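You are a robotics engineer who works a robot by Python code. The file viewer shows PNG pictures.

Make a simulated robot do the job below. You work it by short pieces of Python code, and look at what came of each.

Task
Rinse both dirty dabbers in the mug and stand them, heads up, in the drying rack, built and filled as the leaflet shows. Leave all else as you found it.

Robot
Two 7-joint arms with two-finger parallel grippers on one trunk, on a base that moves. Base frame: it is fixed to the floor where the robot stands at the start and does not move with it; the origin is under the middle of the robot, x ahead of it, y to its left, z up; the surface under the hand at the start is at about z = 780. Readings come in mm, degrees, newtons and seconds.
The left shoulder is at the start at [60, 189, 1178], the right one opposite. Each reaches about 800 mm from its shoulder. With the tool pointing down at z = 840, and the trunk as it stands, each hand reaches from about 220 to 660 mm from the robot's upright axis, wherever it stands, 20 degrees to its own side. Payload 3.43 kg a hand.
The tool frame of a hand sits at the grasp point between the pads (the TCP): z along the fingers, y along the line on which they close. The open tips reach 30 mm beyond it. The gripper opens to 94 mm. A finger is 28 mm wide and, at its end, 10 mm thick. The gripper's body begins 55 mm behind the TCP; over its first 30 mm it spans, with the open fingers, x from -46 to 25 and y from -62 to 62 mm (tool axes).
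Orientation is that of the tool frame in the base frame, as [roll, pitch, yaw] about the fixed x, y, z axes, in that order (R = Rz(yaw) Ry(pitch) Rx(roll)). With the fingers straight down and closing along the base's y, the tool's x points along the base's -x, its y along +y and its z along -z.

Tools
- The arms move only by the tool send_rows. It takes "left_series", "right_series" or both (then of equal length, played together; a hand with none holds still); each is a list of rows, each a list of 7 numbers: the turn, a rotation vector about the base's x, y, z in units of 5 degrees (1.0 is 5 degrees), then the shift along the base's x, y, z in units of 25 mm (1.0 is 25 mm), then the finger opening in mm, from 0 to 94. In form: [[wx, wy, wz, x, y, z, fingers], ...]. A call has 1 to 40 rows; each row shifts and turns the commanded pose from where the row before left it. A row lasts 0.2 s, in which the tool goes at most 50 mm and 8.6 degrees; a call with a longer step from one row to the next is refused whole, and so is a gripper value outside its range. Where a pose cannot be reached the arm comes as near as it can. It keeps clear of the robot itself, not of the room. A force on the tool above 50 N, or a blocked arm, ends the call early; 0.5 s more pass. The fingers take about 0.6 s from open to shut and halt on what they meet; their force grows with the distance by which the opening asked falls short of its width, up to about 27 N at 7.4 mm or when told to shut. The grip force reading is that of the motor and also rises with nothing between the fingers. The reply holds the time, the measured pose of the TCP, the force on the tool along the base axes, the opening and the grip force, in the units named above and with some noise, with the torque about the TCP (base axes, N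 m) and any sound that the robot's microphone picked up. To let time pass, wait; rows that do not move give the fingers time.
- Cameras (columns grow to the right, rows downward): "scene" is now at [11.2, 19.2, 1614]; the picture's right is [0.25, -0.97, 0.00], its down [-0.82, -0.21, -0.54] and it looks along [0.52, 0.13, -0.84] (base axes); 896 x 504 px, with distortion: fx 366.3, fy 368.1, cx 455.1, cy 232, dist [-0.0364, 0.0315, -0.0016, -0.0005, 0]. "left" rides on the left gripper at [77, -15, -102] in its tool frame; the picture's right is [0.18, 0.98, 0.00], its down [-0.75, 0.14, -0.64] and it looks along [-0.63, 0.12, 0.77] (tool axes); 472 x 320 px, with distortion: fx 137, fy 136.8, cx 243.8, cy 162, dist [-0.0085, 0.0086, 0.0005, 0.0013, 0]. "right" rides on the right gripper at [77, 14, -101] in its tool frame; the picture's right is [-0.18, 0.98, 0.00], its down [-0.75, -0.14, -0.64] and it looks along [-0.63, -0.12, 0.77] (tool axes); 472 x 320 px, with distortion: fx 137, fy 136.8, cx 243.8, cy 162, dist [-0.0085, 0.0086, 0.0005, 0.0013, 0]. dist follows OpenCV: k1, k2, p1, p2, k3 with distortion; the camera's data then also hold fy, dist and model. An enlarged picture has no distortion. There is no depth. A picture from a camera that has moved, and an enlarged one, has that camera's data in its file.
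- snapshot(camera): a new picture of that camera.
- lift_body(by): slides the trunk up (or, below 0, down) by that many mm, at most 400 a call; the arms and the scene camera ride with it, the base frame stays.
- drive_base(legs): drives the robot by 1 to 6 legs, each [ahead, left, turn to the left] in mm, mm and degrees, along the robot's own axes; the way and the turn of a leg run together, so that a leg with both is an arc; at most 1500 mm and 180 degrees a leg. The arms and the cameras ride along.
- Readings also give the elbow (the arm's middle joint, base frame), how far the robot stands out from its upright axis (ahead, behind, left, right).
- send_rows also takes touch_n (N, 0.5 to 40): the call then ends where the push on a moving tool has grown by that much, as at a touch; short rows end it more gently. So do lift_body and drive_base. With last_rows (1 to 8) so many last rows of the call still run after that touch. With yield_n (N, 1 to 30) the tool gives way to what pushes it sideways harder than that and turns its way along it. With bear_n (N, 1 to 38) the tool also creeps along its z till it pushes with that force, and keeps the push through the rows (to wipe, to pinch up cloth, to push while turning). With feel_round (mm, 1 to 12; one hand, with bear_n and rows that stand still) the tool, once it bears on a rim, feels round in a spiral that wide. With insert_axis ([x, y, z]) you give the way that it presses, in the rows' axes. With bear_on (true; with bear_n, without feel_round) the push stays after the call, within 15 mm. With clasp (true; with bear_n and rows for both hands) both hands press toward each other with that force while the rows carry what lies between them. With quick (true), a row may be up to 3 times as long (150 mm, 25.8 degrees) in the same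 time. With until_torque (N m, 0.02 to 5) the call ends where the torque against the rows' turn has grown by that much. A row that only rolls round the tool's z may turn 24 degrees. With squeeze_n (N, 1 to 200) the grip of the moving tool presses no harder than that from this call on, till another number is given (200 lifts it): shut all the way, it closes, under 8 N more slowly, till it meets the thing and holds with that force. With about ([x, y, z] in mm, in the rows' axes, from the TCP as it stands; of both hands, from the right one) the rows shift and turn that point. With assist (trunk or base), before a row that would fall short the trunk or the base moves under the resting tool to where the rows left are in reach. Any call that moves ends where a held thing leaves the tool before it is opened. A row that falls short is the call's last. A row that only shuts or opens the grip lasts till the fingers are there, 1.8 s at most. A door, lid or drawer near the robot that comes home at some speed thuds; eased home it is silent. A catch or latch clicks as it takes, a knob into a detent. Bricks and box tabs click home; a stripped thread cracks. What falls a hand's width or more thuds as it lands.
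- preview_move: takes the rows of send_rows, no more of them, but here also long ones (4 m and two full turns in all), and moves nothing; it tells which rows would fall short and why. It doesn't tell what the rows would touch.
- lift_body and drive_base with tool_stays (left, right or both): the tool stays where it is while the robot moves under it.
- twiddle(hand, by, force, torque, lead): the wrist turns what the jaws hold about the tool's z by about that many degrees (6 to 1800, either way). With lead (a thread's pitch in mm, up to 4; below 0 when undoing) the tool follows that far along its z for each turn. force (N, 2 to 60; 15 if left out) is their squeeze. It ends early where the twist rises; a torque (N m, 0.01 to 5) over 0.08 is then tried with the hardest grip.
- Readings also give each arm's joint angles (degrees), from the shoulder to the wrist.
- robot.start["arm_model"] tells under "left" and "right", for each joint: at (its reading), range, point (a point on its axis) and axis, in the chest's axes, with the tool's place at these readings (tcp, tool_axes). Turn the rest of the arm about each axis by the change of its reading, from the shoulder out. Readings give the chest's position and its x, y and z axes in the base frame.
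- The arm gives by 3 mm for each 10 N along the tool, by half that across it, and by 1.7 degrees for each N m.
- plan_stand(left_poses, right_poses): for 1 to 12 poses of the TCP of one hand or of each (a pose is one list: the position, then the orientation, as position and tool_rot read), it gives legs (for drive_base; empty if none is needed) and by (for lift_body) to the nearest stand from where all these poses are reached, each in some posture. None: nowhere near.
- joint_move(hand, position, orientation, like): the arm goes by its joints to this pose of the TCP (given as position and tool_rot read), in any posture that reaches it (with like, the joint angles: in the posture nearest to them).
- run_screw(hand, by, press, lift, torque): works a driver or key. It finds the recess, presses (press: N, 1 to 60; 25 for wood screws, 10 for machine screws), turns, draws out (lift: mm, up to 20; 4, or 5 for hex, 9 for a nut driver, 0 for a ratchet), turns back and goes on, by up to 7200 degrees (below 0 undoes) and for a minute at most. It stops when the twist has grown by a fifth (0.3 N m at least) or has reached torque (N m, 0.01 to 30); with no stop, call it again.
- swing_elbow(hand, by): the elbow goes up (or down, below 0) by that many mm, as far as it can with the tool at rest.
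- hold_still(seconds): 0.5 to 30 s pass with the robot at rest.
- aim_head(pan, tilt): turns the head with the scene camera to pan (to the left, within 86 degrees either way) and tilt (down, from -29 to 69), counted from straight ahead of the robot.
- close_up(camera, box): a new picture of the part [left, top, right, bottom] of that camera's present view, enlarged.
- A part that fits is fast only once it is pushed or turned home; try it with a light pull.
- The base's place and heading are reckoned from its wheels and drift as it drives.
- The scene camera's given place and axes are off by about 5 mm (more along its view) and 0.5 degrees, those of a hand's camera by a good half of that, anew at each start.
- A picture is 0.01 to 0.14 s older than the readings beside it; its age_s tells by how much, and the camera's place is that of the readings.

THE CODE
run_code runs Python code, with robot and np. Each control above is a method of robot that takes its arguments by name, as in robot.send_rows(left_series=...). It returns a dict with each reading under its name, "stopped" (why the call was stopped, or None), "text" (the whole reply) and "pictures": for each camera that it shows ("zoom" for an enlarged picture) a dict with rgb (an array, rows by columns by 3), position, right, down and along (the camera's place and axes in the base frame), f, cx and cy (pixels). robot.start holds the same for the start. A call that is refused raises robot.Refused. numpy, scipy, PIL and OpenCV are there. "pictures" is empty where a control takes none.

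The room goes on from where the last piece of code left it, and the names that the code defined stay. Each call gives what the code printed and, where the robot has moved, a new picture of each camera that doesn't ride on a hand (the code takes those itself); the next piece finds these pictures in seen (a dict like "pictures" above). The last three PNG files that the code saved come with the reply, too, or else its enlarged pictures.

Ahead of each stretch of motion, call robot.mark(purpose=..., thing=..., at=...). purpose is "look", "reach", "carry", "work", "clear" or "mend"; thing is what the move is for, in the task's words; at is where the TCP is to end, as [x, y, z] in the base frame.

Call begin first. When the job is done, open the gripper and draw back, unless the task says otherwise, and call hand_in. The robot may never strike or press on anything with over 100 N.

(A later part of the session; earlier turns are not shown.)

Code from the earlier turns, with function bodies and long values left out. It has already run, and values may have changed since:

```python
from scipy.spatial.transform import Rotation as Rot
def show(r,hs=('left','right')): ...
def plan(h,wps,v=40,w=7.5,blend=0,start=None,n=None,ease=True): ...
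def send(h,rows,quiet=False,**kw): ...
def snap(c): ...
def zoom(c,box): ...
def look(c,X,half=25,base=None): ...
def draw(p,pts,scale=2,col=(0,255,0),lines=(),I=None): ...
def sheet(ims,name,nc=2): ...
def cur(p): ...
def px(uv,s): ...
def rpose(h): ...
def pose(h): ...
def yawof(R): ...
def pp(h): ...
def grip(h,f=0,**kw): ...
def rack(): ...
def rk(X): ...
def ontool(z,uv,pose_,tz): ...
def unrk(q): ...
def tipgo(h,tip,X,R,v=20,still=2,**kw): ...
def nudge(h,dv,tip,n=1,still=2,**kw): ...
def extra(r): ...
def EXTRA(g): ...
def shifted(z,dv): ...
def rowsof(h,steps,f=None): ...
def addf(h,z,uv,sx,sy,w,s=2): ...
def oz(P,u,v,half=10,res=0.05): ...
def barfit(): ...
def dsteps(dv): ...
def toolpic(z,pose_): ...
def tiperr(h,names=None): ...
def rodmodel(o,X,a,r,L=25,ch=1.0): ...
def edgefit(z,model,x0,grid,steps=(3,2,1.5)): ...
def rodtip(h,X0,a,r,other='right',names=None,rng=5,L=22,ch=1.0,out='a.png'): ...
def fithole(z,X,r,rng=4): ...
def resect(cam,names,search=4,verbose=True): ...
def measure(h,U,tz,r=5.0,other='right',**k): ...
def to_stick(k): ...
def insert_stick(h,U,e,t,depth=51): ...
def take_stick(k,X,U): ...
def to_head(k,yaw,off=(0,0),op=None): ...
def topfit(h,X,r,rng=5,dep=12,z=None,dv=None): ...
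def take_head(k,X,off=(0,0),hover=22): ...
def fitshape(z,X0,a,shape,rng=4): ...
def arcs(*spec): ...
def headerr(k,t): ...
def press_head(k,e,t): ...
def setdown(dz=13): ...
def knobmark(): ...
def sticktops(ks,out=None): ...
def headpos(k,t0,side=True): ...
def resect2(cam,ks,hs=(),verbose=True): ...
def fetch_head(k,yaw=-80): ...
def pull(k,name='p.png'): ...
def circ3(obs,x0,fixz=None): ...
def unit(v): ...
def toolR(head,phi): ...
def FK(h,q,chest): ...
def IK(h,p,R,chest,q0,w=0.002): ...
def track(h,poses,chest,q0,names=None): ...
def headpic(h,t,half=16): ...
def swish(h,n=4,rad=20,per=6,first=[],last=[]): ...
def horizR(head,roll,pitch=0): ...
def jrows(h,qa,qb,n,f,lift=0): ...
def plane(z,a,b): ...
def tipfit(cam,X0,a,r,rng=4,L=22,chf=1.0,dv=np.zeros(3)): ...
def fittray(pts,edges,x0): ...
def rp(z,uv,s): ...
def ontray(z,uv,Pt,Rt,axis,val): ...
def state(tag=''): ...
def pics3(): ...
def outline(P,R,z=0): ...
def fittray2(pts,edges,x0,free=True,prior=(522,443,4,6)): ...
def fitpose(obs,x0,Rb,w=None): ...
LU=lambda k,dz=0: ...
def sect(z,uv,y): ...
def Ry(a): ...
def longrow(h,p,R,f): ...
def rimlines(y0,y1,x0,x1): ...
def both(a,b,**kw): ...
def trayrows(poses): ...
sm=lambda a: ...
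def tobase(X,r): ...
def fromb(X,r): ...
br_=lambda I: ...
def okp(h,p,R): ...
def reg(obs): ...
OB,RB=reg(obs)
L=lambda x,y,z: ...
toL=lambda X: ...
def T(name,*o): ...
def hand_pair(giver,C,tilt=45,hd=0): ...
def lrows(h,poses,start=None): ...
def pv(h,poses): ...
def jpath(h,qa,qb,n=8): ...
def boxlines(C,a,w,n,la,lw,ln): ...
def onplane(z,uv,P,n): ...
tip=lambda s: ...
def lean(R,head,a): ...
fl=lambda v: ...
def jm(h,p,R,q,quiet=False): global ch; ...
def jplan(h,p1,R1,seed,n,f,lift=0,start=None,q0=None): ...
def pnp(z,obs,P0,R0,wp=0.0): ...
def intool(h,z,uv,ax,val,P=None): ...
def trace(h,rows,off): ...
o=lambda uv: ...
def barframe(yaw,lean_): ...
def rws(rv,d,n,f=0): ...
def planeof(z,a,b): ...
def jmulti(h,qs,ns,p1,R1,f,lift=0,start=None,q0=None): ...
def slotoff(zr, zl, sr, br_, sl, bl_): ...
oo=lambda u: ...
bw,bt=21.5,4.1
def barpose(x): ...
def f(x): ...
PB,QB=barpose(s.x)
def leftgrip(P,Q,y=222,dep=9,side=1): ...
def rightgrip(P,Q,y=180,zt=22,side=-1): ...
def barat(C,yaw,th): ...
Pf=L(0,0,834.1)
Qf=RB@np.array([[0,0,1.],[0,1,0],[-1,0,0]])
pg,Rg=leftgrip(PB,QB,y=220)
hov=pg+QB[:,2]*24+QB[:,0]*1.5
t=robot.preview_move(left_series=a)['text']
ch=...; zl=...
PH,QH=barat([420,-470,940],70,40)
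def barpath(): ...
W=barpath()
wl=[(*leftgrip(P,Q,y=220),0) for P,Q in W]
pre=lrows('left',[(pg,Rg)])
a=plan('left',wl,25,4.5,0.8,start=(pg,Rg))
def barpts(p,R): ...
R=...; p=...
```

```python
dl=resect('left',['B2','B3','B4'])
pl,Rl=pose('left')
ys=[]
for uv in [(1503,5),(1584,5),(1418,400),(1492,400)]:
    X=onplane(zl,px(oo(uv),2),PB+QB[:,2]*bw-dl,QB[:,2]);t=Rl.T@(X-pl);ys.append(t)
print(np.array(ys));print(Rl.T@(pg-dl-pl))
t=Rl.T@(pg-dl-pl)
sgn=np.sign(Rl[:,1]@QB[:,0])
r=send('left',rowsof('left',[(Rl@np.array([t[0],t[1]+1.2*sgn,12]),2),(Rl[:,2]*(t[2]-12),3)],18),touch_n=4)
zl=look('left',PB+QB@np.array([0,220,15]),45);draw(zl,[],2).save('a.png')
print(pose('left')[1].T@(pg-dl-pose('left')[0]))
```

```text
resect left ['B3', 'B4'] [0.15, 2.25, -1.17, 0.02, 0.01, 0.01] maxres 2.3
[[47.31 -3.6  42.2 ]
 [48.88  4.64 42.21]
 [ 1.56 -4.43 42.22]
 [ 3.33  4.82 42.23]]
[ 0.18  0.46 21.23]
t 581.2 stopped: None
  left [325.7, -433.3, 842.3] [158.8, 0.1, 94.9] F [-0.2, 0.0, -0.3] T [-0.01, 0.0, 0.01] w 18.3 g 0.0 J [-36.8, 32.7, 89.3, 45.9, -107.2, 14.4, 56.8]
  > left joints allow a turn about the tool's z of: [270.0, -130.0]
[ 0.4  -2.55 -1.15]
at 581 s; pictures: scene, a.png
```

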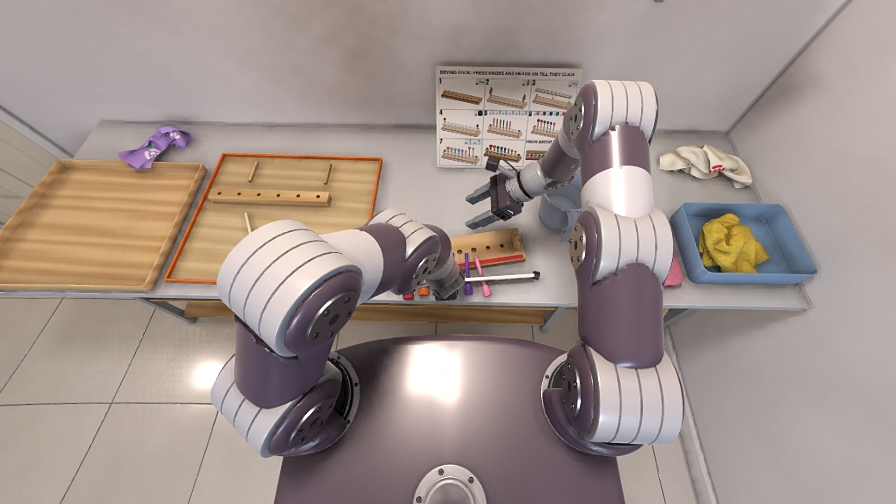

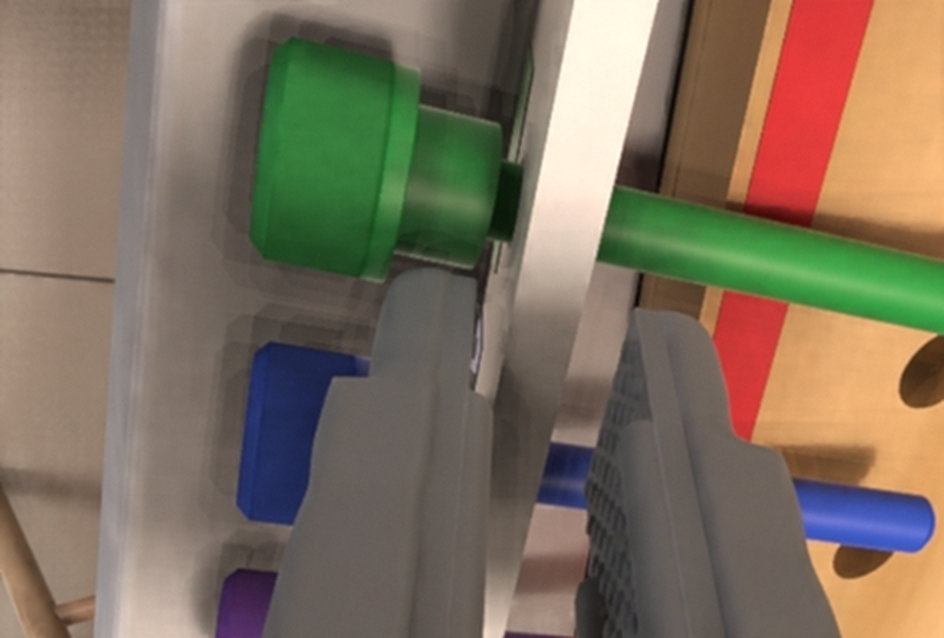

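```python
pl,Rl=pose('left')
send('left',rws([0,0,0],Rl[:,1]*-1.5,1,12),quiet=True)
r=grip('left',0,squeeze_n=200)
P,Q=W[0]
r=send('left',plan('left',[(*leftgrip(P+[0,0,3],Q,y=220),0)],8,2,0,n=3)+[[0.]*7]*3)
print(r['left_mean force'])
zs=zoom('scene',[375,222,555,323]);draw(zs,[],1.5).save('a.png');bl=snap('left');draw(bl,[],2).save('b.png')
```

```text
t 582.5 stopped: None
  left [322.8, -433.3, 841.5] [159.0, -0.1, 94.9] F [0.2, -0.3, 1.0] T [-0.03, 0.06, -0.02] w 7.5 g 27.3 J [-37.0, 32.7, 89.3, 46.1, -107.0, 14.4, 56.7]
  > left joints allow a turn about the tool's z of: [270.0, -130.0]
t 583.8 stopped: None
  left [327.9, -432.0, 857.1] [162.7, -0.2, 94.4] F [-0.7, 0.3, 0.3] T [0.02, 0.01, -0.01] w 7.5 g 26.7 J [-34.7, 32.1, 80.6, 56.1, -103.1, 11.1, 50.3]
  > left joints allow a turn about the tool's z of: [270.0, -160.0]
[0.05, -0.21, -1.61]
at 584 s; pictures: scene, a.png, b.png
```

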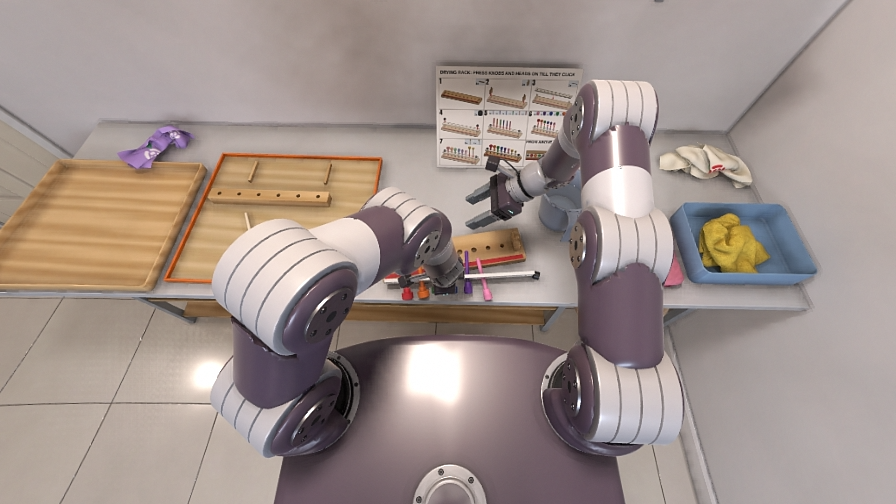

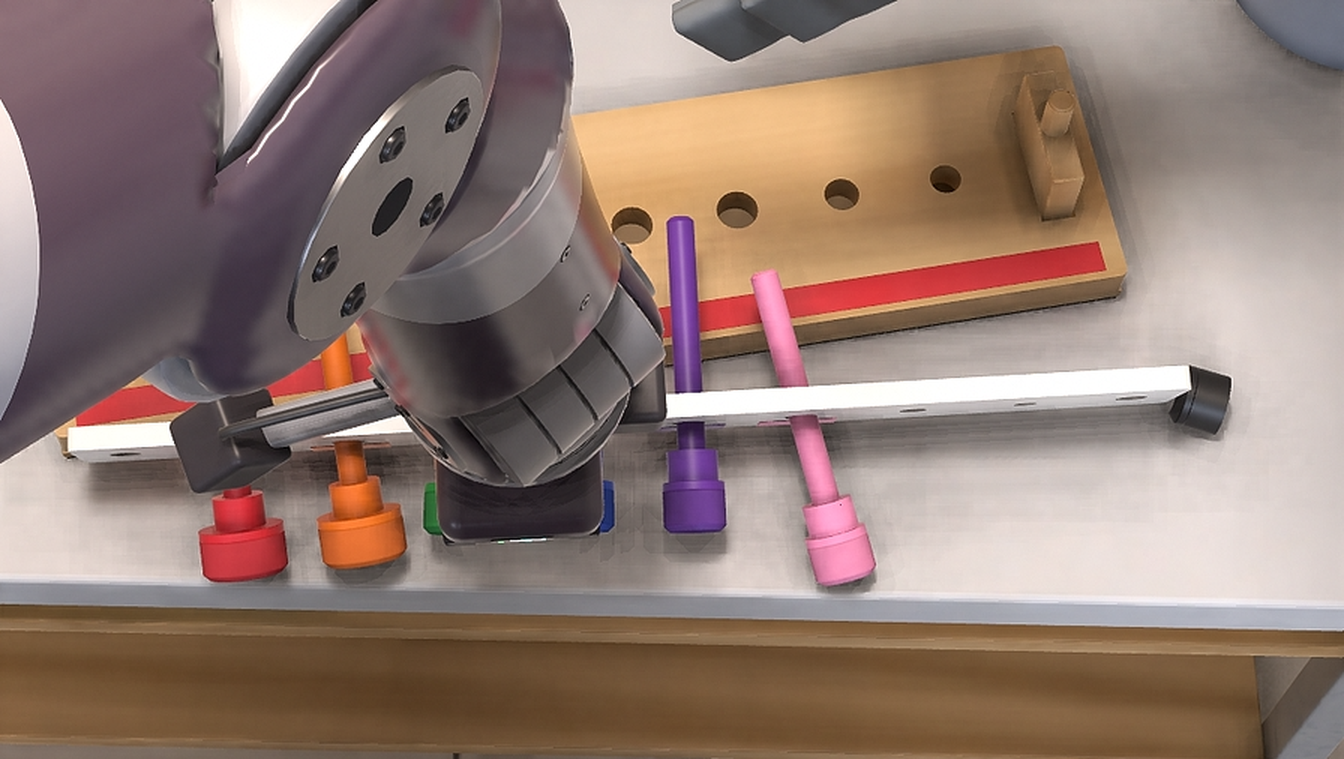

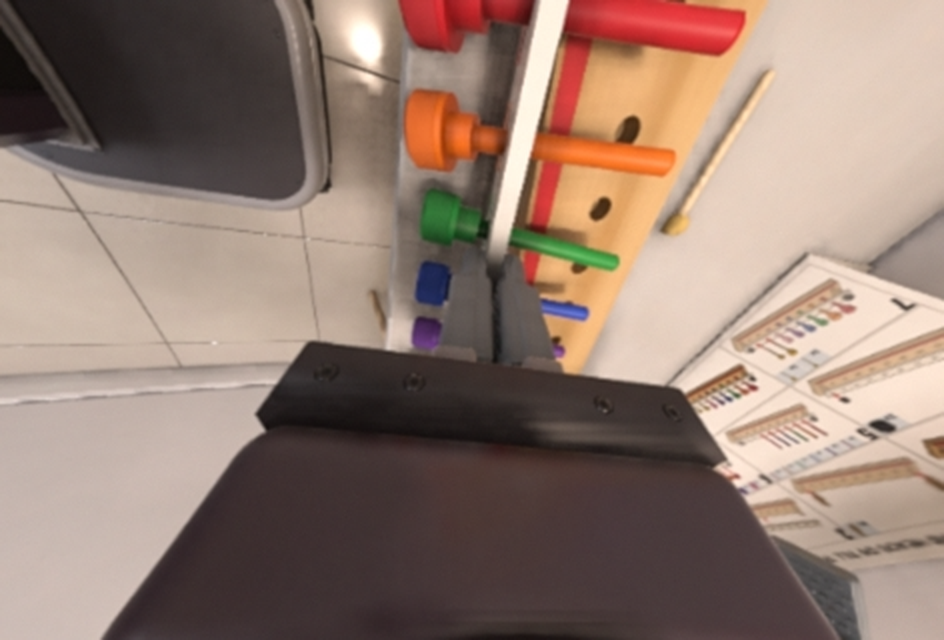

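```python
C0=PB+QB[:,1]*200
W2=[barat(C0+[5,0,34],4.65,-1),barat(C0+[20,0,78],8,12),barat([385,-455,925],28,24),barat([410,-467,940],52,34),(PH,QH)]
wl=[(*leftgrip(P,Q,y=220),0) for P,Q in W2]
a=plan('left',wl,25,4.8,0.7);n=len(a)
prh,Rrh=rightgrip(PH,QH,y=178,side=1)
b=jplan('right',prh-QH[:,0]*85,Rrh,[2,62,8,103,100,50,-82],16,64,lift=20);b=b+[[0,0,0,0,0,0,64.]]*(n-len(b))
t=robot.preview_move(left_series=a,right_series=b)['text'];print(n,t[:600])
p,R=pose('left');p2,R2=pose('right')
for r_,s_ in zip(a,b):
    p=p+np.array(r_[3:6])*25;R=Rot.from_rotvec(np.radians(np.array(r_[:3])*5)).as_matrix()@R;P,Q=barpts(p,R)
    p2=p2+np.array(s_[3:6])*25;R2=Rot.from_rotvec(np.radians(np.array(s_[:3])*5)).as_matrix()@R2
    print(*[np.round(toL(P+Q@np.array(m))).astype(int) for m in [(72,318,-5),(72,158,-5),(0,-16,-21)]],'right tip in bar',np.round(Q.T@(p2+R2[:,2]*30-P)).astype(int))
```

```text
right to [9.0, 54.0, 8.0, 112.0, 96.0, 49.0, -82.0] err 0.0 max step 6 5.4 min z 998
22 every row is in reach
[  4 303 833] [-12 143 832] [-95 -23 798] right tip in bar [134 153 128]
[  6 303 832] [-10 143 832] [-96 -23 803] right tip in bar [120 150 140]
[  7 303 832] [ -9 143 831] [-96 -23 809] right tip in bar [106 148 149]
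[  8 303 834] [ -7 143 834] [-96 -23 817] right tip in bar [ 89 146 154]
[ 10 304 842] [ -2 144 842] [-88 -24 831] right tip in bar [ 70 142 150]
[ 12 304 852] [  3 144 852] [-80 -25 847] right tip in bar [ 51 138 142]
[ 11 306 860] [  8 146 861] [-69 -27 861] right tip in bar [ 35 134 132]
[  7 309 867] [ 15 149 868] [-50 -29 872] right tip in bar [ 20 129 122]
[  2 311 873] [ 21 152 874] [-30 -30 882] right tip in bar [  6 125 110]
[ -4 312 880] [ 27 155 881] [-11 -29 892] right tip in bar [ -7 123  97]
[ -9 313 887] [ 33 159 887] [  9 -28 901] right tip in bar [-19 122  81]
[-16 312 891] [ 38 161 891] [ 28 -27 907] right tip in bar [-30 123  68]
[-23 310 891] [ 42 163 893] [ 47 -25 912] right tip in bar [-39 126  56]
[-30 306 892] [ 46 165 893] [ 66 -21 915] right tip in bar [-48 129  43]
[-37 302 893] [ 49 167 894] [ 84 -17 918] right tip in bar [-56 135  32]
[-44 297 894] [ 53 169 895] [102 -11 921] right tip in bar [-61 142  23]
[-51 291 895] [ 55 172 895] [119  -4 922] right tip in bar [-65 150  16]
[-59 285 894] [ 56 174 894] [134   5 924] right tip in bar [-69 157  11]
[-67 279 892] [ 57 178 893] [149  15 924] right tip in bar [-72 164   7]
[-74 272 891] [ 57 181 891] [162  27 924] right tip in bar [-75 171   4]
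[-79 267 890] [ 57 183 890] [170  36 924] right tip in bar [-76 176   1]
[-81 265 890] [ 57 184 890] [174  40 924] right tip in bar [-77 178   0]
at 584 s; pictures: scene
```

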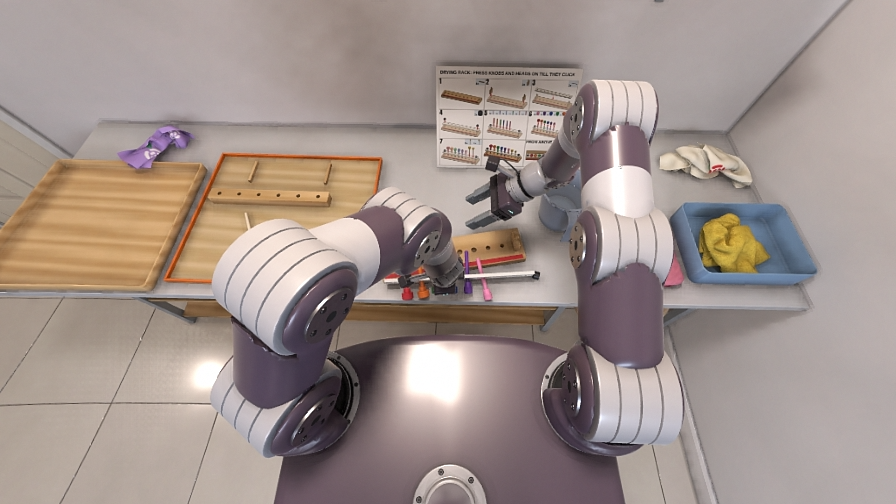

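```python
b=jplan('right',prh-QH[:,0]*130+[0,-15,0],Rrh,[12,50,8,115,92,50,-80],13,64,lift=15);b=b+[[0,0,0,0,0,0,64.]]*(n-len(b))
t=robot.preview_move(left_series=a,right_series=b)['text'];print(n,t[:600])
p,R=pose('left');p2,R2=pose('right')
for r_,s_ in zip(a,b):
    p=p+np.array(r_[3:6])*25;R=Rot.from_rotvec(np.radians(np.array(r_[:3])*5)).as_matrix()@R;P,Q=barpts(p,R)
    p2=p2+np.array(s_[3:6])*25;R2=Rot.from_rotvec(np.radians(np.array(s_[:3])*5)).as_matrix()@R2
    print(np.round(Q.T@(p2+R2[:,2]*30-P)).astype(int),end=' ')
if 'every row' in t:
    r=both(a,b);ch=np.array(r['chest position'])
    zs=look('scene',PH+QH[:,1]*178,210);draw(zs,[],1.6).save('a.png');bl=snap('left');br=snap('right');sheet([draw(bl,[],2),draw(br,[],2)],'b.png')
```

```text
right to [17.0, 49.0, 7.0, 115.0, 85.0, 50.0, -78.0] err 0.0 max step 12 6.9 min z 999
22 every row is in reach
[134 150 129] [119 141 143] [103 133 155] [ 85 125 162] [ 62 116 159] [ 40 107 151] [ 20  99 141] [ -1  90 130] [-21  84 116] [-41  80 100] [-59  79  83] [-75  82  67] [-88  89  55] [-98  98  45] [-106  108   35] [-113  119   25] [-119  130   15] [-123  141    8] [-127  151    2] [-130  162   -4] [-132  169   -8] [-133  173   -9] t 589.5 stopped: None
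  left [411.7, -437.8, 972.5] [-140.2, 0.0, 160.3] F [0.7, 0.5, -1.7] T [0.06, 0.01, 0.02] w 7.5 g 27.5 J [-6.7, 57.8, 17.5, 79.7, 53.6, 50.8, -58.4]
  right [399.6, -603.6, 1035.9] [129.9, 0.2, 160.1] F [-0.1, -0.6, -0.8] T [-0.02, 0.01, -0.04] w 64.3 g 0.1 J [18.8, 49.2, 6.9, 116.2, 85.7, 50.2, -80.3]
  > left joints allow a turn about the tool's z of: [120.0, -230.0]
  > right joints allow a turn about the tool's z of: [250.0, -90.0]
at 589 s; pictures: scene, a.png, b.png
```

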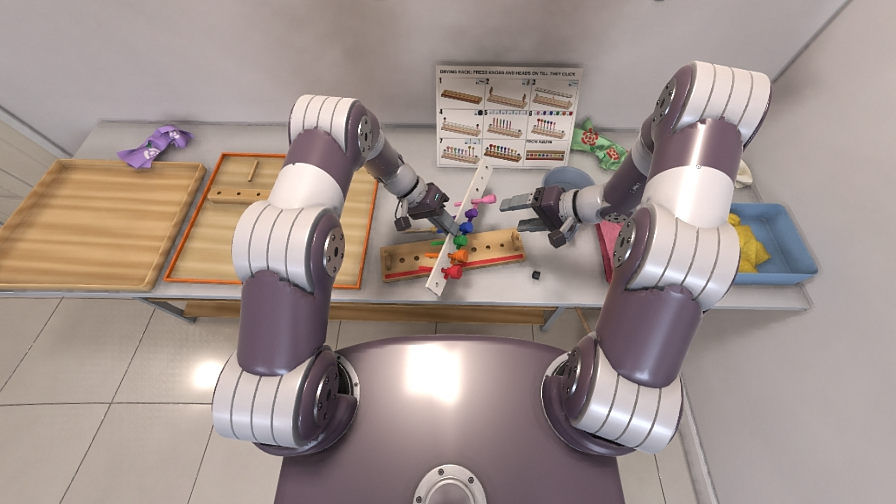

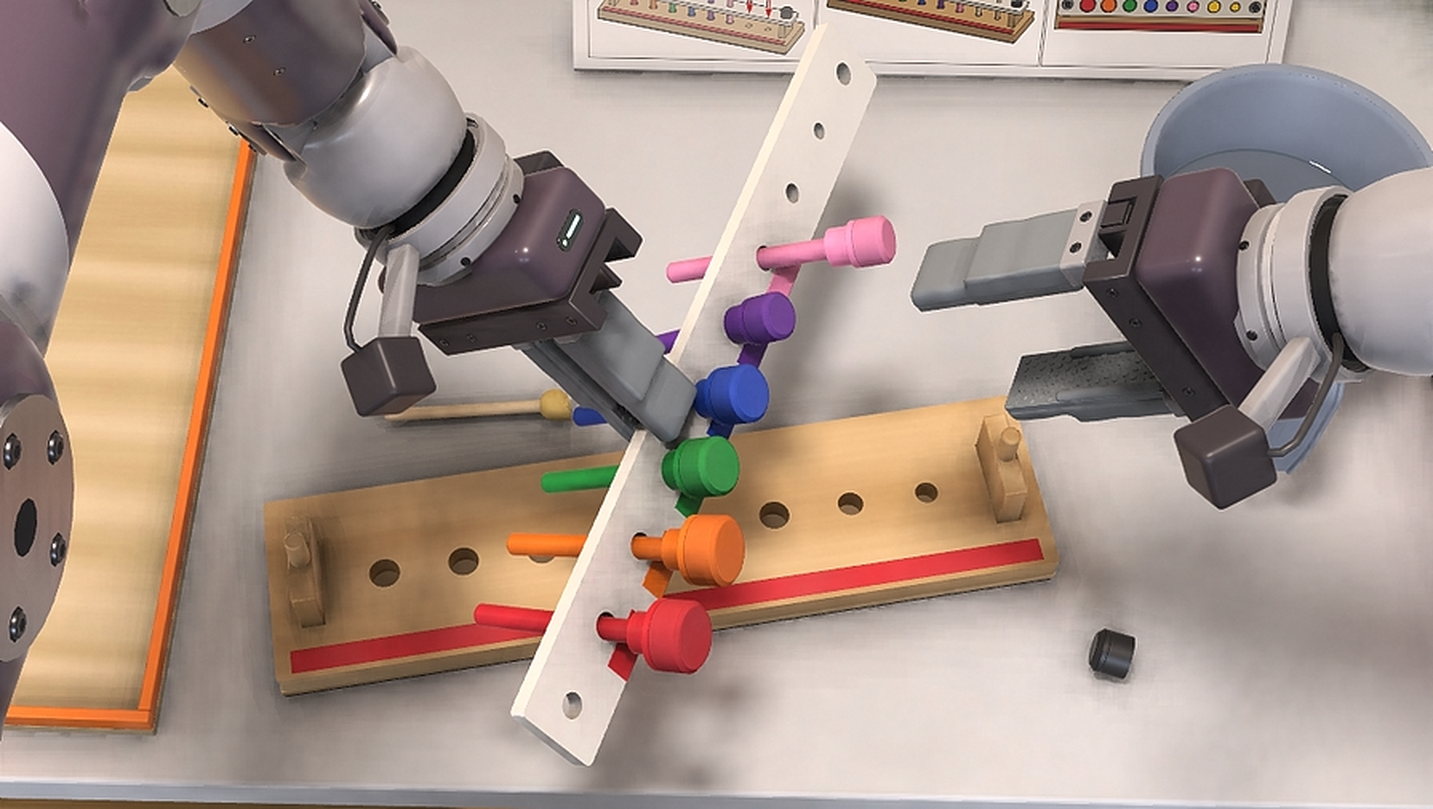

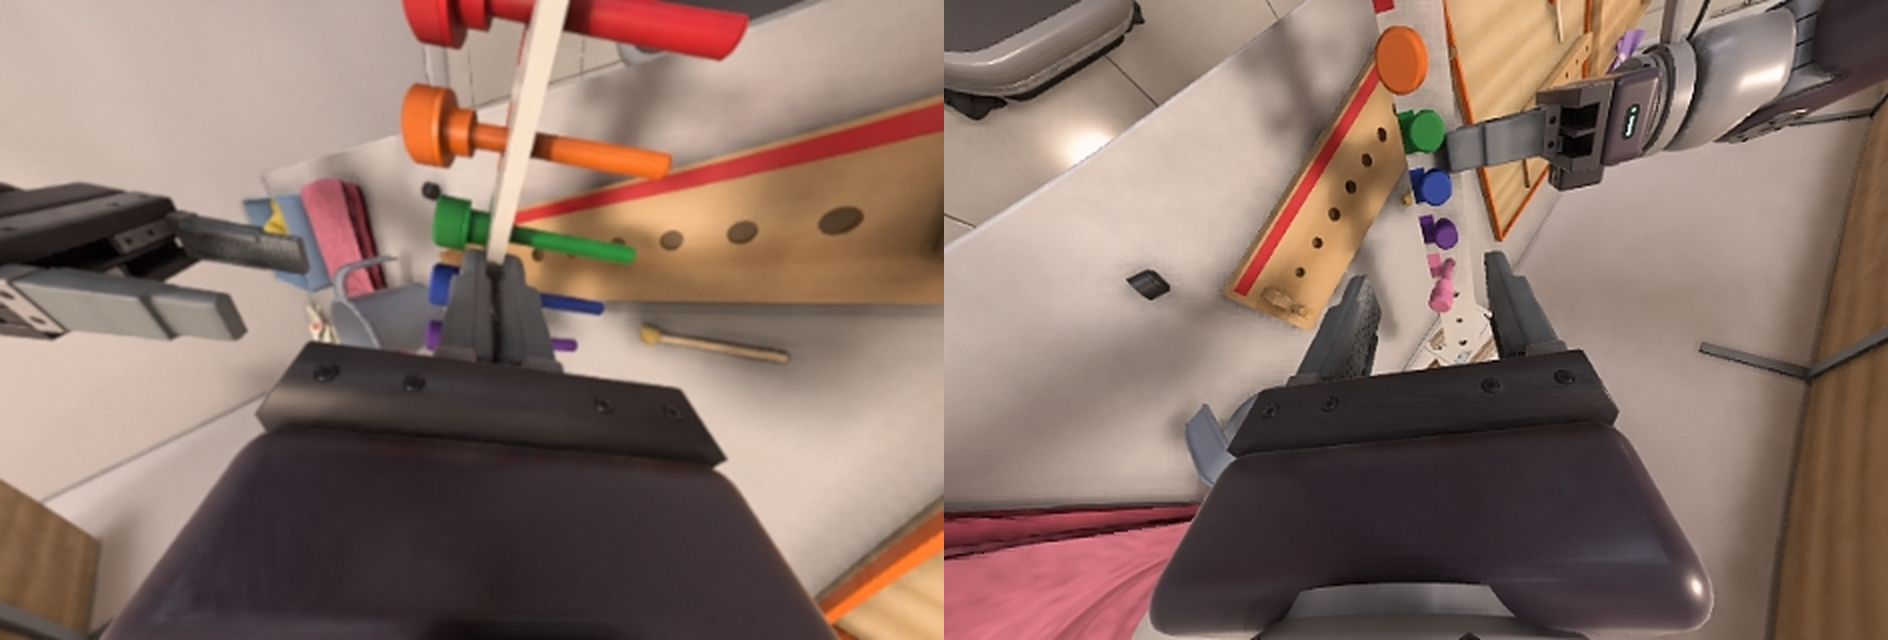

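```python
pl,Rl=pose('left');P0,Q0=barpts(pl,Rl)
ob=[((-bt,0,0),(843,73)),((-bt,38,0),(819,131)),((-bt,78,0),(792,192)),((-bt,356,0),(572,706)),((-bt,-16,-bw),(877,76)),((-bt,372,-bw),(588,766)),((-bt,372,bw),(524,716))]
P1,Q1=pnp(zs,[(m,px(uv,1.6)) for m,uv in ob],P0,Q0,wp=0.7)
print('scene vs left grip',Q0.T@(P1+Q1[:,1]*178-P0-Q0[:,1]*178),np.degrees(Rot.from_matrix(Q0.T@Q1).as_rotvec()))
zr=look('right',P0+Q0[:,1]*160,90,br)
ls=[np.array([P0+Q0@np.array([-bt,y,s_*bw]) for y in (-16,372)]) for s_ in (1,-1)]
ls1=[np.array([P1+Q1@np.array([-bt,y,s_*bw]) for y in (-16,372)]) for s_ in (1,-1)]
I=draw(zr,[P0+Q0@np.array([-bt,y,0]) for y in (0,38,78)],3,lines=ls);draw(zr,[P1+Q1@np.array([-bt,y,0]) for y in (0,38,78)],3,col=(255,0,0),lines=ls1,I=I).save('a.png')
```

```text
res 0.84
scene vs left grip [ 3.84  0.39 -1.85] [-0.42 -0.55 -0.85]
at 589 s; pictures: a.png
```

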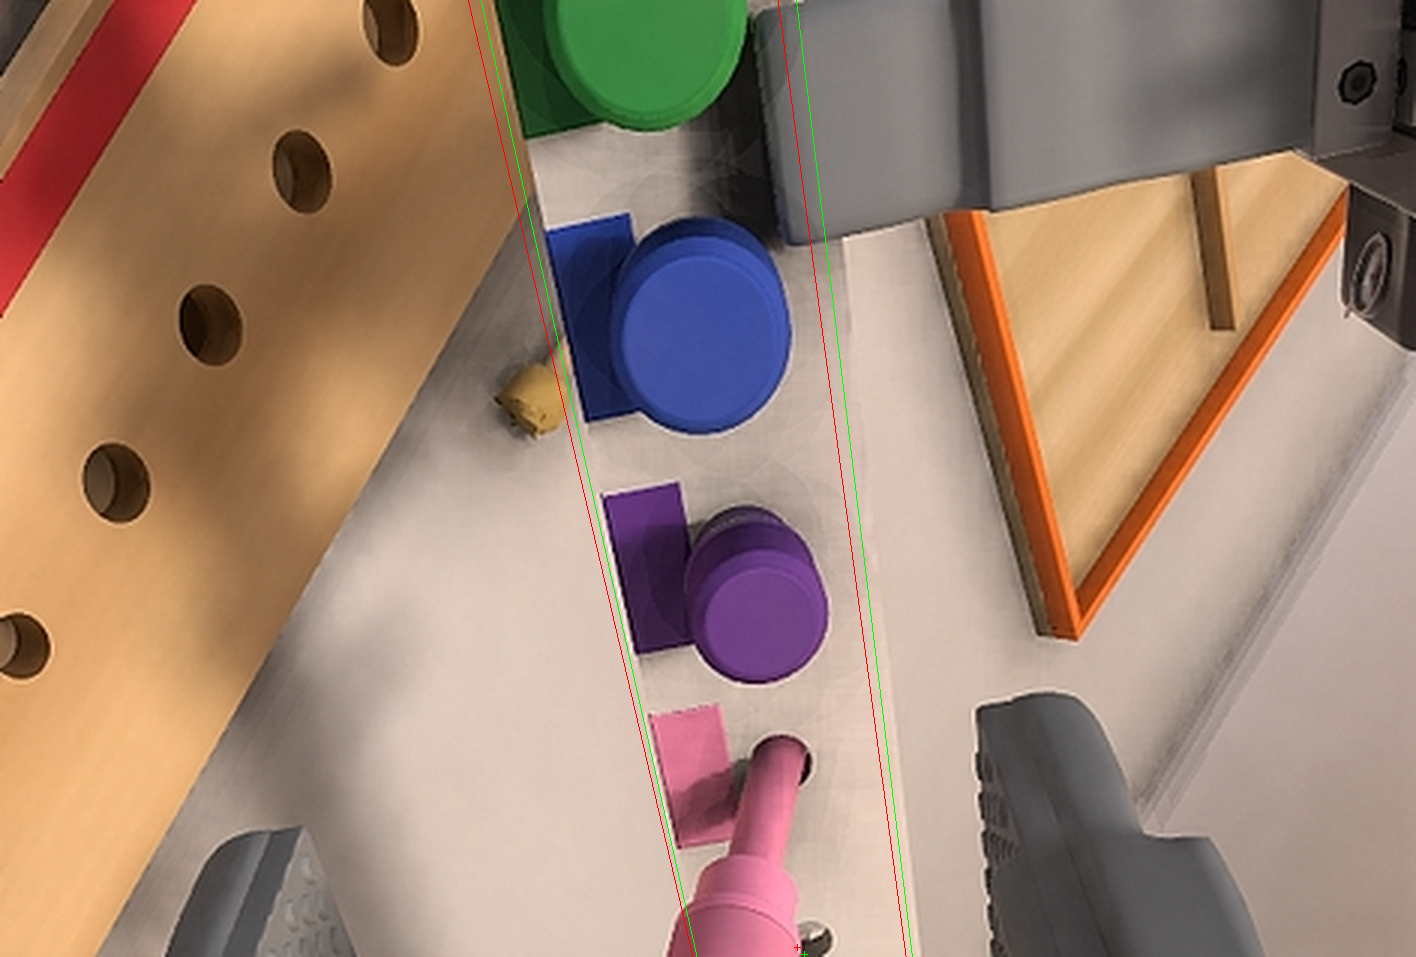

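```python
P2=P0+Q0@np.array([0,0,1.8])
prh,Rrh=rightgrip(P2,Q0,y=177,side=1)
a=plan('right',[(prh-Q0[:,0]*85,Rrh,62),(prh-Q0[:,0]*22,Rrh,60)],30,6,0.5)
t=robot.preview_move(right_series=a+rowsof('right',[(Q0[:,0]*22,1)]))['text'];print(t[:400])
if 'every row' in t:
    robot.mark(purpose='mend',thing='white bar with the sticks',at=fl(prh))
    r=send('right',a);ch=np.array(r['chest position'])
    pl,Rl=pose('left');P0,Q0=barpts(pl,Rl)
    br=snap('right');zr=look('right',P0+Q0[:,1]*215,70,br);zl=look('left',P0+Q0[:,1]*180,60)
    ls=[np.array([P0+Q0@np.array([-bt,y,s_*bw]) for y in (150,300)]) for s_ in (1,-1)]
    sheet([draw(zr,[],2,lines=ls),draw(zl,[],2)],'a.png')
    zs=look('scene',P0+Q0[:,1]*190,80);draw(zs,[],1.3).save('b.png')
```

```text
every row is in reach
t 591.2 stopped: None
  right [433.2, -507.3, 968.0] [129.9, -0.2, 160.2] F [0.0, -0.6, -1.2] T [-0.01, 0.02, 0.0] w 60.5 g 0.1 J [2.4, 60.9, 10.0, 103.8, 103.7, 48.7, -83.2]
  > right joints allow a turn about the tool's z of: [250.0, -90.0]
at 591 s; pictures: scene, a.png, b.png
```

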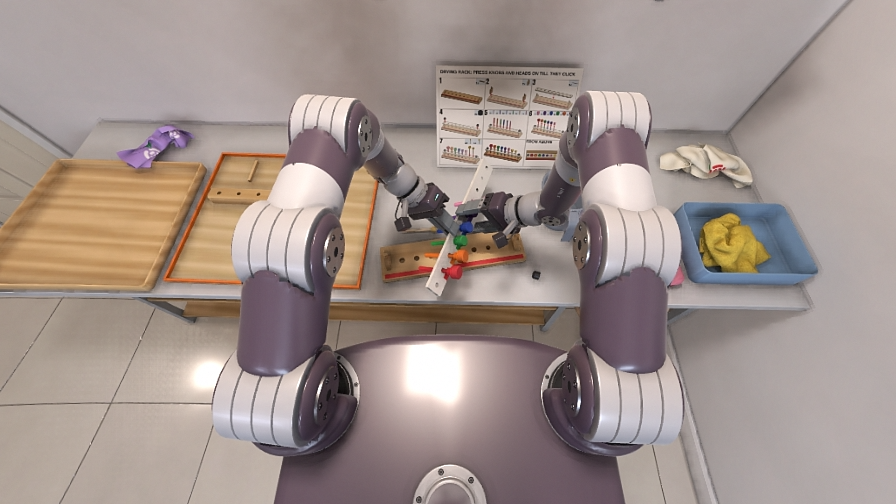

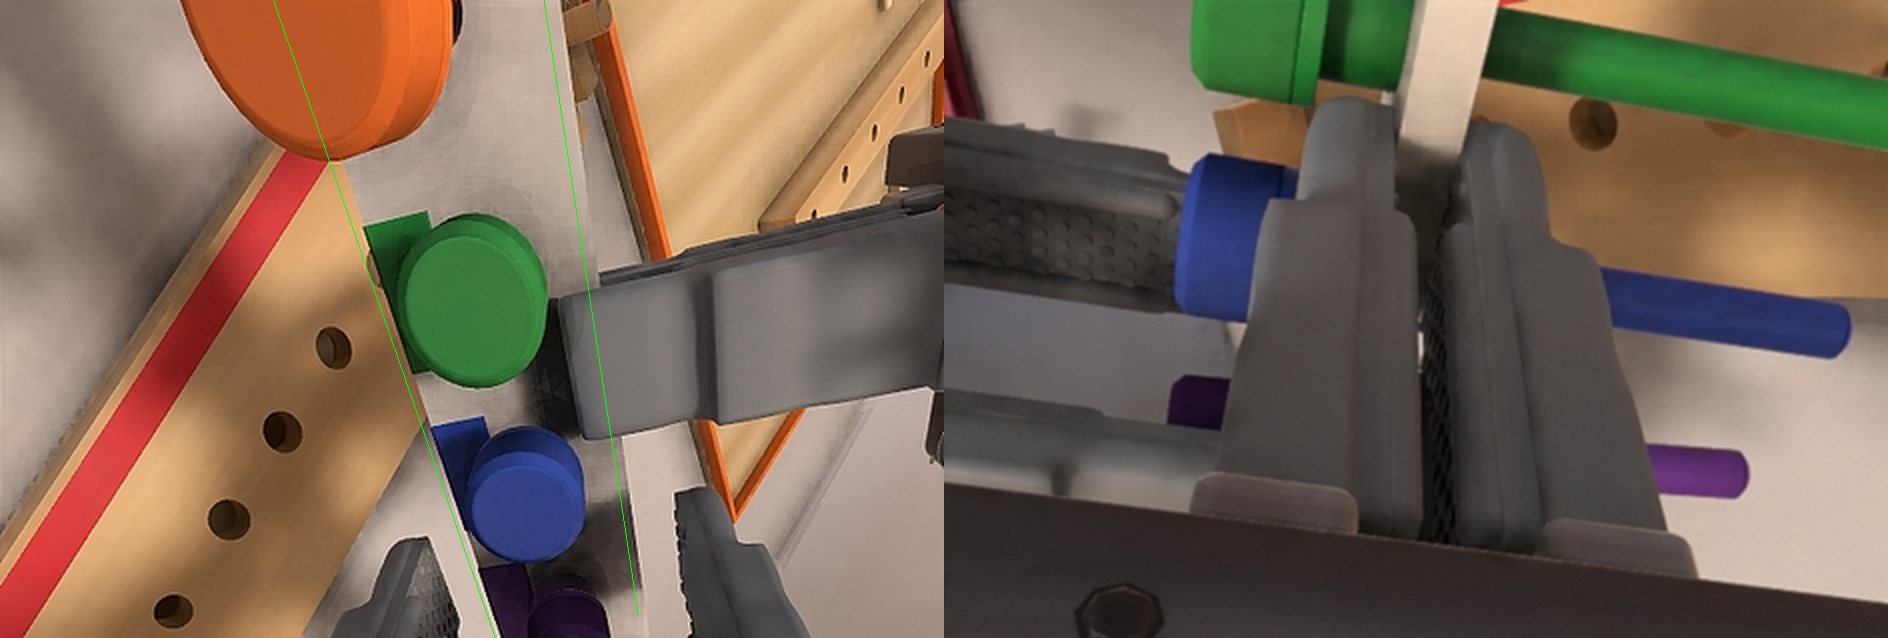

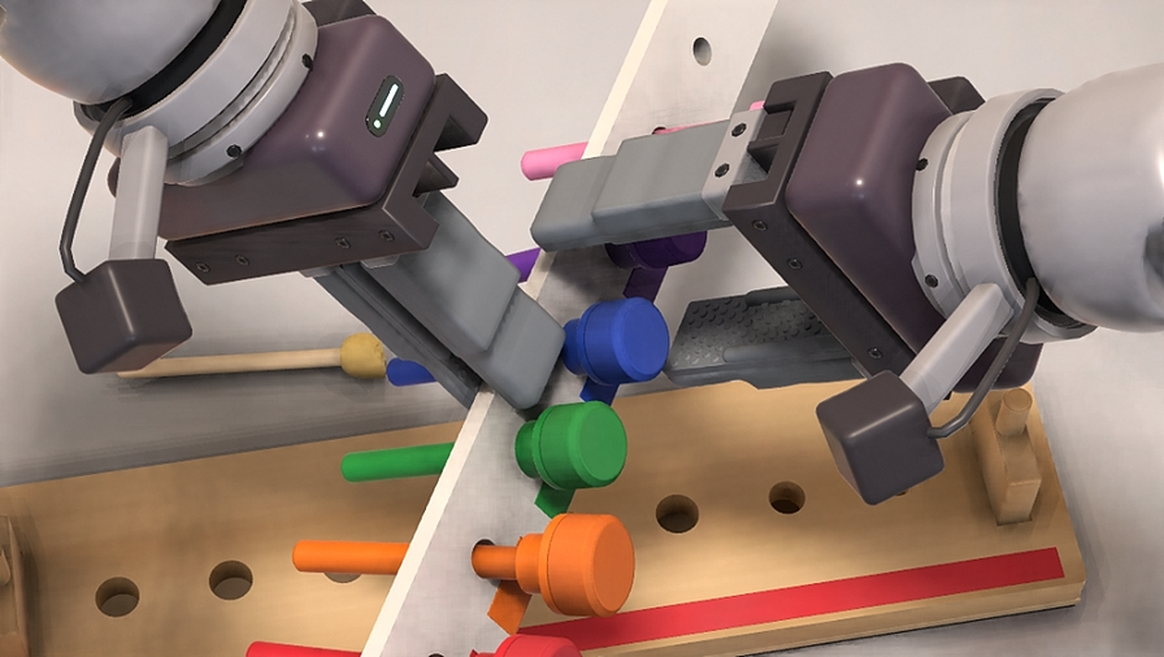

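```python
PR_=pose('right');pr,Rr=PR_
print(Rr.T@(P0+Q0@np.array([-bt,177,0])-pr))
for zz in (38,42):
    lo=np.array([intool('right',zr,px(uv,2),2,zz,PR_) for uv in [(339,160),(365,229),(431,428),(480,570)]]);hi=np.array([intool('right',zr,px(uv,2),2,zz,PR_) for uv in [(561,2),(597,270),(621,435),(648,620)]])
    a_=np.polyfit(lo[:,0],lo[:,1],1);b_=np.polyfit(hi[:,0],hi[:,1],1);print(zz,a_,b_,'w',b_[1]-a_[1],'mid',(a_[1]+b_[1])/2,'ang',np.degrees((a_[0]+b_[0])/2),'conv',np.degrees(b_[0]-a_[0]))
print(intool('right',zr,px((586,438),2),2,30,PR_))
```

```text
[ 1.32 -3.45 36.78]
38 [ -0.01 -23.08] [-0.   20.47] w 43.54525126420191 mid -1.3050121144950353 ang -0.3146590693968718 conv 0.1926089692673019
42 [ -0.01 -24.23] [-0.   20.53] w 44.759980651343696 mid -1.8517241508347713 ang -0.31465906939686983 conv 0.19260896926731974
[30.82 12.34 30.  ]
at 591 s; pictures: none, as the robot has not moved
```

```python
r=send('right',rowsof('right',[(Rr@np.array([0,-1.2,12]),1),(Rr[:,2]*7.3,2)],52),touch_n=4)
r=grip('right',0,squeeze_n=200);show(r,('left',))
zs=look('scene',P0+Q0[:,1]*190,80);draw(zs,[],1.3).save('b.png')
```

```text
t 592.5 stopped: None
  right [436.4, -495.8, 954.7] [129.8, 0.1, 160.2] F [-0.1, -0.1, 0.3] T [0.0, 0.0, 0.01] w 52.6 g 0.0 J [0.6, 63.1, 10.4, 101.4, 106.1, 48.7, -84.0]
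  > right joints allow a turn about the tool's z of: [250.0, -90.0]
t 593.1 stopped: None
  right [436.5, -495.8, 954.9] [129.8, 0.0, 160.2] F [-0.1, 1.2, -0.3] T [0.04, -0.01, 0.02] w 43.6 g 27.3 J [0.6, 63.2, 10.3, 101.3, 105.9, 48.8, -83.8]
  > right joints allow a turn about the tool's z of: [250.0, -90.0]
t 593.1 stopped: None
  left [411.7, -437.8, 972.7] [-140.1, 0.1, 160.2] F [-0.1, -0.7, -1.5] T [0.03, 0.1, 0.02] w 7.5 g 27.2 J [-6.8, 57.7, 17.5, 79.8, 53.5, 50.8, -58.3]
  > right joints allow a turn about the tool's z of: [250.0, -90.0]
at 593 s; pictures: scene, b.png
```

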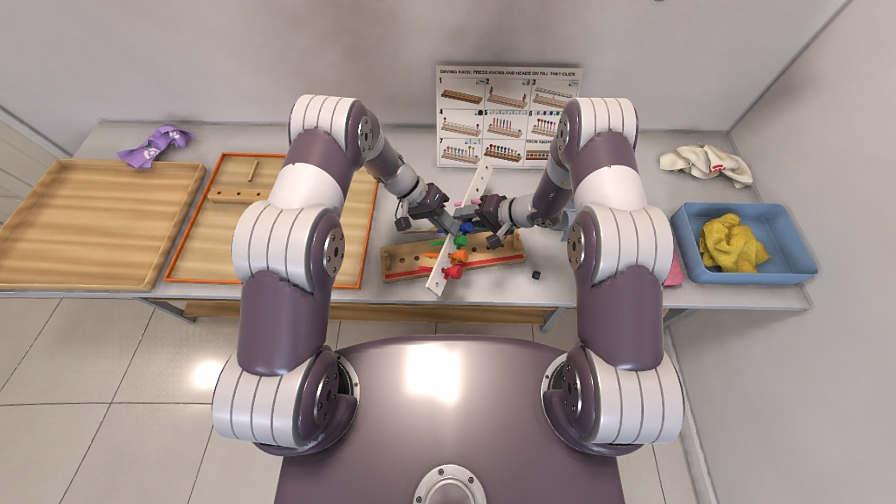

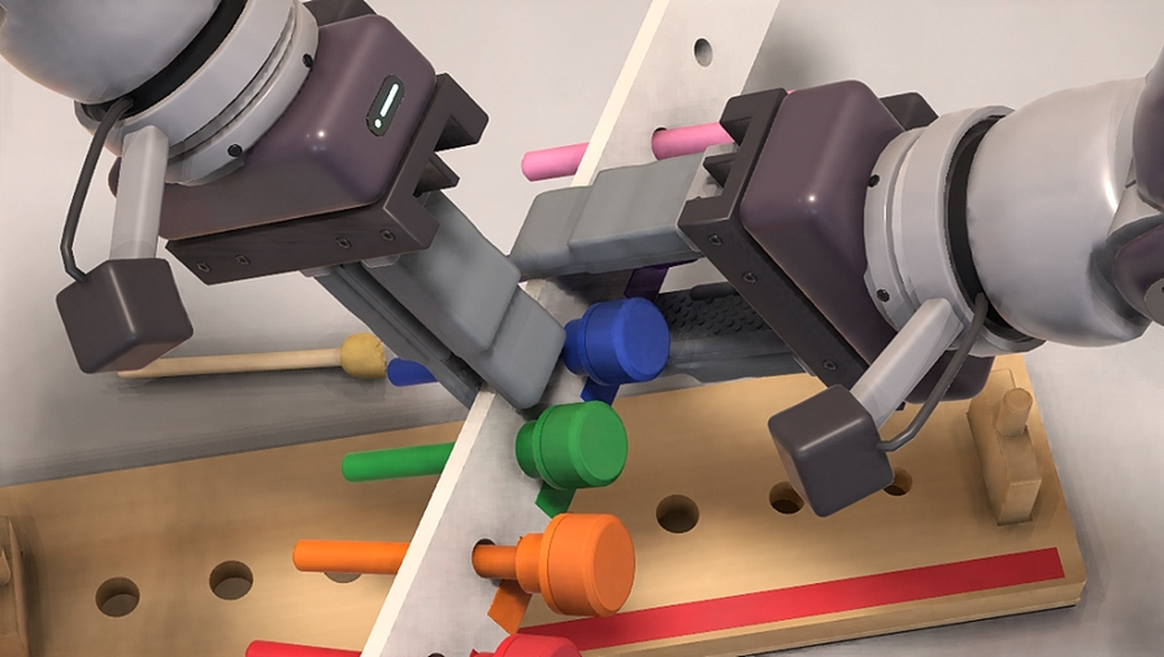

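```python
pl,Rl=pose('left');pr,Rr=pose('right')
Pv=L(-75,480,930);Rv=toolR(-50,42)
robot.mark(purpose='mend',thing='white bar with the sticks',at=fl(Pv))
a0=[[0,0,0,0,0,0,13.]]+rowsof('left',[(-Rl[:,2]*14,1)],13)+rowsof('left',[(-Rl[:,2]*26,1)],18)
r=send('left',a0);show(r,('right',));ch=np.array(r['chest position'])
def barR(p,R):
    Q=np.stack([R[:,2],R[:,0],np.cross(R[:,2],R[:,0])],1);return p-Q@np.array([-22,177,0]),Q
pf,Rf=rightgrip(L(0,0,898),Qf,y=177,side=1)
a=jplan('left',Pv,Rv,[25,60,10,105,110,40,20],16,28,lift=25)
b=jplan('right',pf,Rf,[-24,65,0,92,0,22,106],24,0,lift=22)
b=[[0.]*7]*4+b;a=a+[[0,0,0,0,0,0,28.]]*(len(b)-len(a))
t=robot.preview_move(left_series=a,right_series=b)['text'];print(t[:600])
p,R=pose('right');p2,R2=pose('left')
for r_,s_ in zip(b,a):
    p=p+np.array(r_[3:6])*25;R=Rot.from_rotvec(np.radians(np.array(r_[:3])*5)).as_matrix()@R;P,Q=barR(p,R)
    p2=p2+np.array(s_[3:6])*25;R2=Rot.from_rotvec(np.radians(np.array(s_[:3])*5)).as_matrix()@R2
    print(*[np.round(toL(P+Q@np.array(m))).astype(int) for m in [(78,318,0),(78,118,0),(0,-16,0),(0,372,0)]],'left tip',np.round(Q.T@(p2+R2[:,2]*30-P)).astype(int),'tilt',round(np.degrees(np.arcsin(-Q[2,0]))))
```

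```text
t 594.9 stopped: None
  left [421.2, -410.8, 1001.1] [-140.1, 0.0, 160.2] F [0.1, -0.1, 0.5] T [0.03, -0.06, 0.02] w 17.7 g 0.0 J [-3.4, 54.7, 16.0, 80.8, 49.1, 54.3, -55.9]
  > left joints allow a turn about the tool's z of: [110.0, -230.0]
t 594.9 stopped: None
  right [436.6, -495.6, 954.3] [129.8, 0.0, 160.2] F [-0.6, 0.1, 0.2] T [-0.03, -0.02, 0.02] w 43.6 g 27.3 J [0.6, 63.2, 10.3, 101.3, 105.9, 48.7, -83.8]
  > left joints allow a turn about the tool's z of: [110.0, -230.0]
left to [48.0, 58.0, 20.0, 113.0, 95.0, 42.0, -16.0] err 0.0 max step 21 9.7 min z 930
right to [-26.0, 68.0, -1.0, 88.0, -0.0, 24.0, 105.0] err 0.0 max step 12 5.5 min z 920
every row is in reach
[-77 269 891] [ 96 169 892] [182  50 942] [-154  244  941] left tip [ 12 224  58] tilt 40
[-77 269 891] [ 96 169 892] [182  50 942] [-154  244  941] left tip [ 26 230  70] tilt 40
[-77 269 891] [ 96 169 892] [182  50 942] [-154  244  941] left tip [ 40 237  81] tilt 40
[-77 269 891] [ 96 169 892] [182  50 942] [-154  244  941] left tip [ 54 245  92] tilt 40
[-84 275 897] [ 89 176 888] [178  56 933] [-159  249  950] left tip [ 68 249  98] tilt 40
[-97 285 909] [ 74 187 882] [167  67 916] [-167  258  968] left tip [ 80 249 102] tilt 42
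[-109  293  919] [ 59 195 876] [155  75 900] [-173  266  984] left tip [ 92 250 108] tilt 43
[-120  300  928] [ 44 201 869] [141  81 885] [-177  273  998] left tip [104 253 114] tilt 45
[-128  305  935] [ 29 205 863] [126  84 872] [-179  279 1010] left tip [114 259 121] tilt 46
[-135  310  940] [ 14 206 857] [111  84 860] [-180  286 1020] left tip [124 268 129] tilt 48
[-141  314  942] [  1 205 852] [ 95  82 851] [-179  293 1026] left tip [133 280 135] tilt 50
[-145  316  943] [-12 202 846] [ 81  78 843] [-177  299 1030] left tip [141 295 140] tilt 52
[-147  319  941] [-23 197 842] [ 67  71 838] [-174  306 1032] left tip [148 314 143] tilt 54
[-147  320  938] [-32 191 837] [ 54  62 835] [-169  313 1030] left tip [154 336 142] tilt 56
[-146  322  932] [-40 184 833] [ 42  53 833] [-163  320 1026] left tip [153 356 140] tilt 59
[-143  322  925] [-46 176 830] [ 32  42 834] [-156  326 1019] left tip [144 374 137] tilt 61
[-139  322  917] [-50 167 827] [ 24  31 837] [-149  332 1010] left tip [130 390 132] tilt 63
[-133  322  907] [-52 158 825] [ 17  20 841] [-140  338 1000] left tip [115 406 124] tilt 66
[-125  321  896] [-52 150 823] [ 12  10 847] [-129  343  988] left tip [ 99 422 112] tilt 68
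[-115  320  884] [-51 142 821] [  8   1 853] [-118  348  975] left tip [ 84 436  97] tilt 71
[-104  319  873] [-47 134 820] [  5  -6 860] [-105  352  962] left tip [ 69 449  78] tilt 74
[-90 318 861] [-42 128 820] [  3 -13 867] [-91 355 948] left tip [ 54 459  58] tilt 76
[-75 316 850] [-36 123 819] [  1 -17 875] [-75 359 935] left tip [ 39 466  35] tilt 79
[-58 316 841] [-28 119 819] [  0 -20 882] [-58 362 924] left tip [ 26 471  10] tilt 82
[-40 316 832] [-20 117 819] [  0 -20 888] [-39 365 913] left tip [ 13 471 -15] tilt 85
[-20 316 825] [-10 117 819] [  0 -19 894] [-20 368 905] left tip [  1 469 -40] tilt 87
[ -6 317 821] [ -3 117 820] [  0 -17 897] [ -6 371 900] left tip [ -7 465 -58] tilt 89
[  0 318 820] [  0 118 820] [  0 -16 898] [  0 372 898] left tip [-10 463 -65] tilt 90
at 595 s; pictures: scene
```

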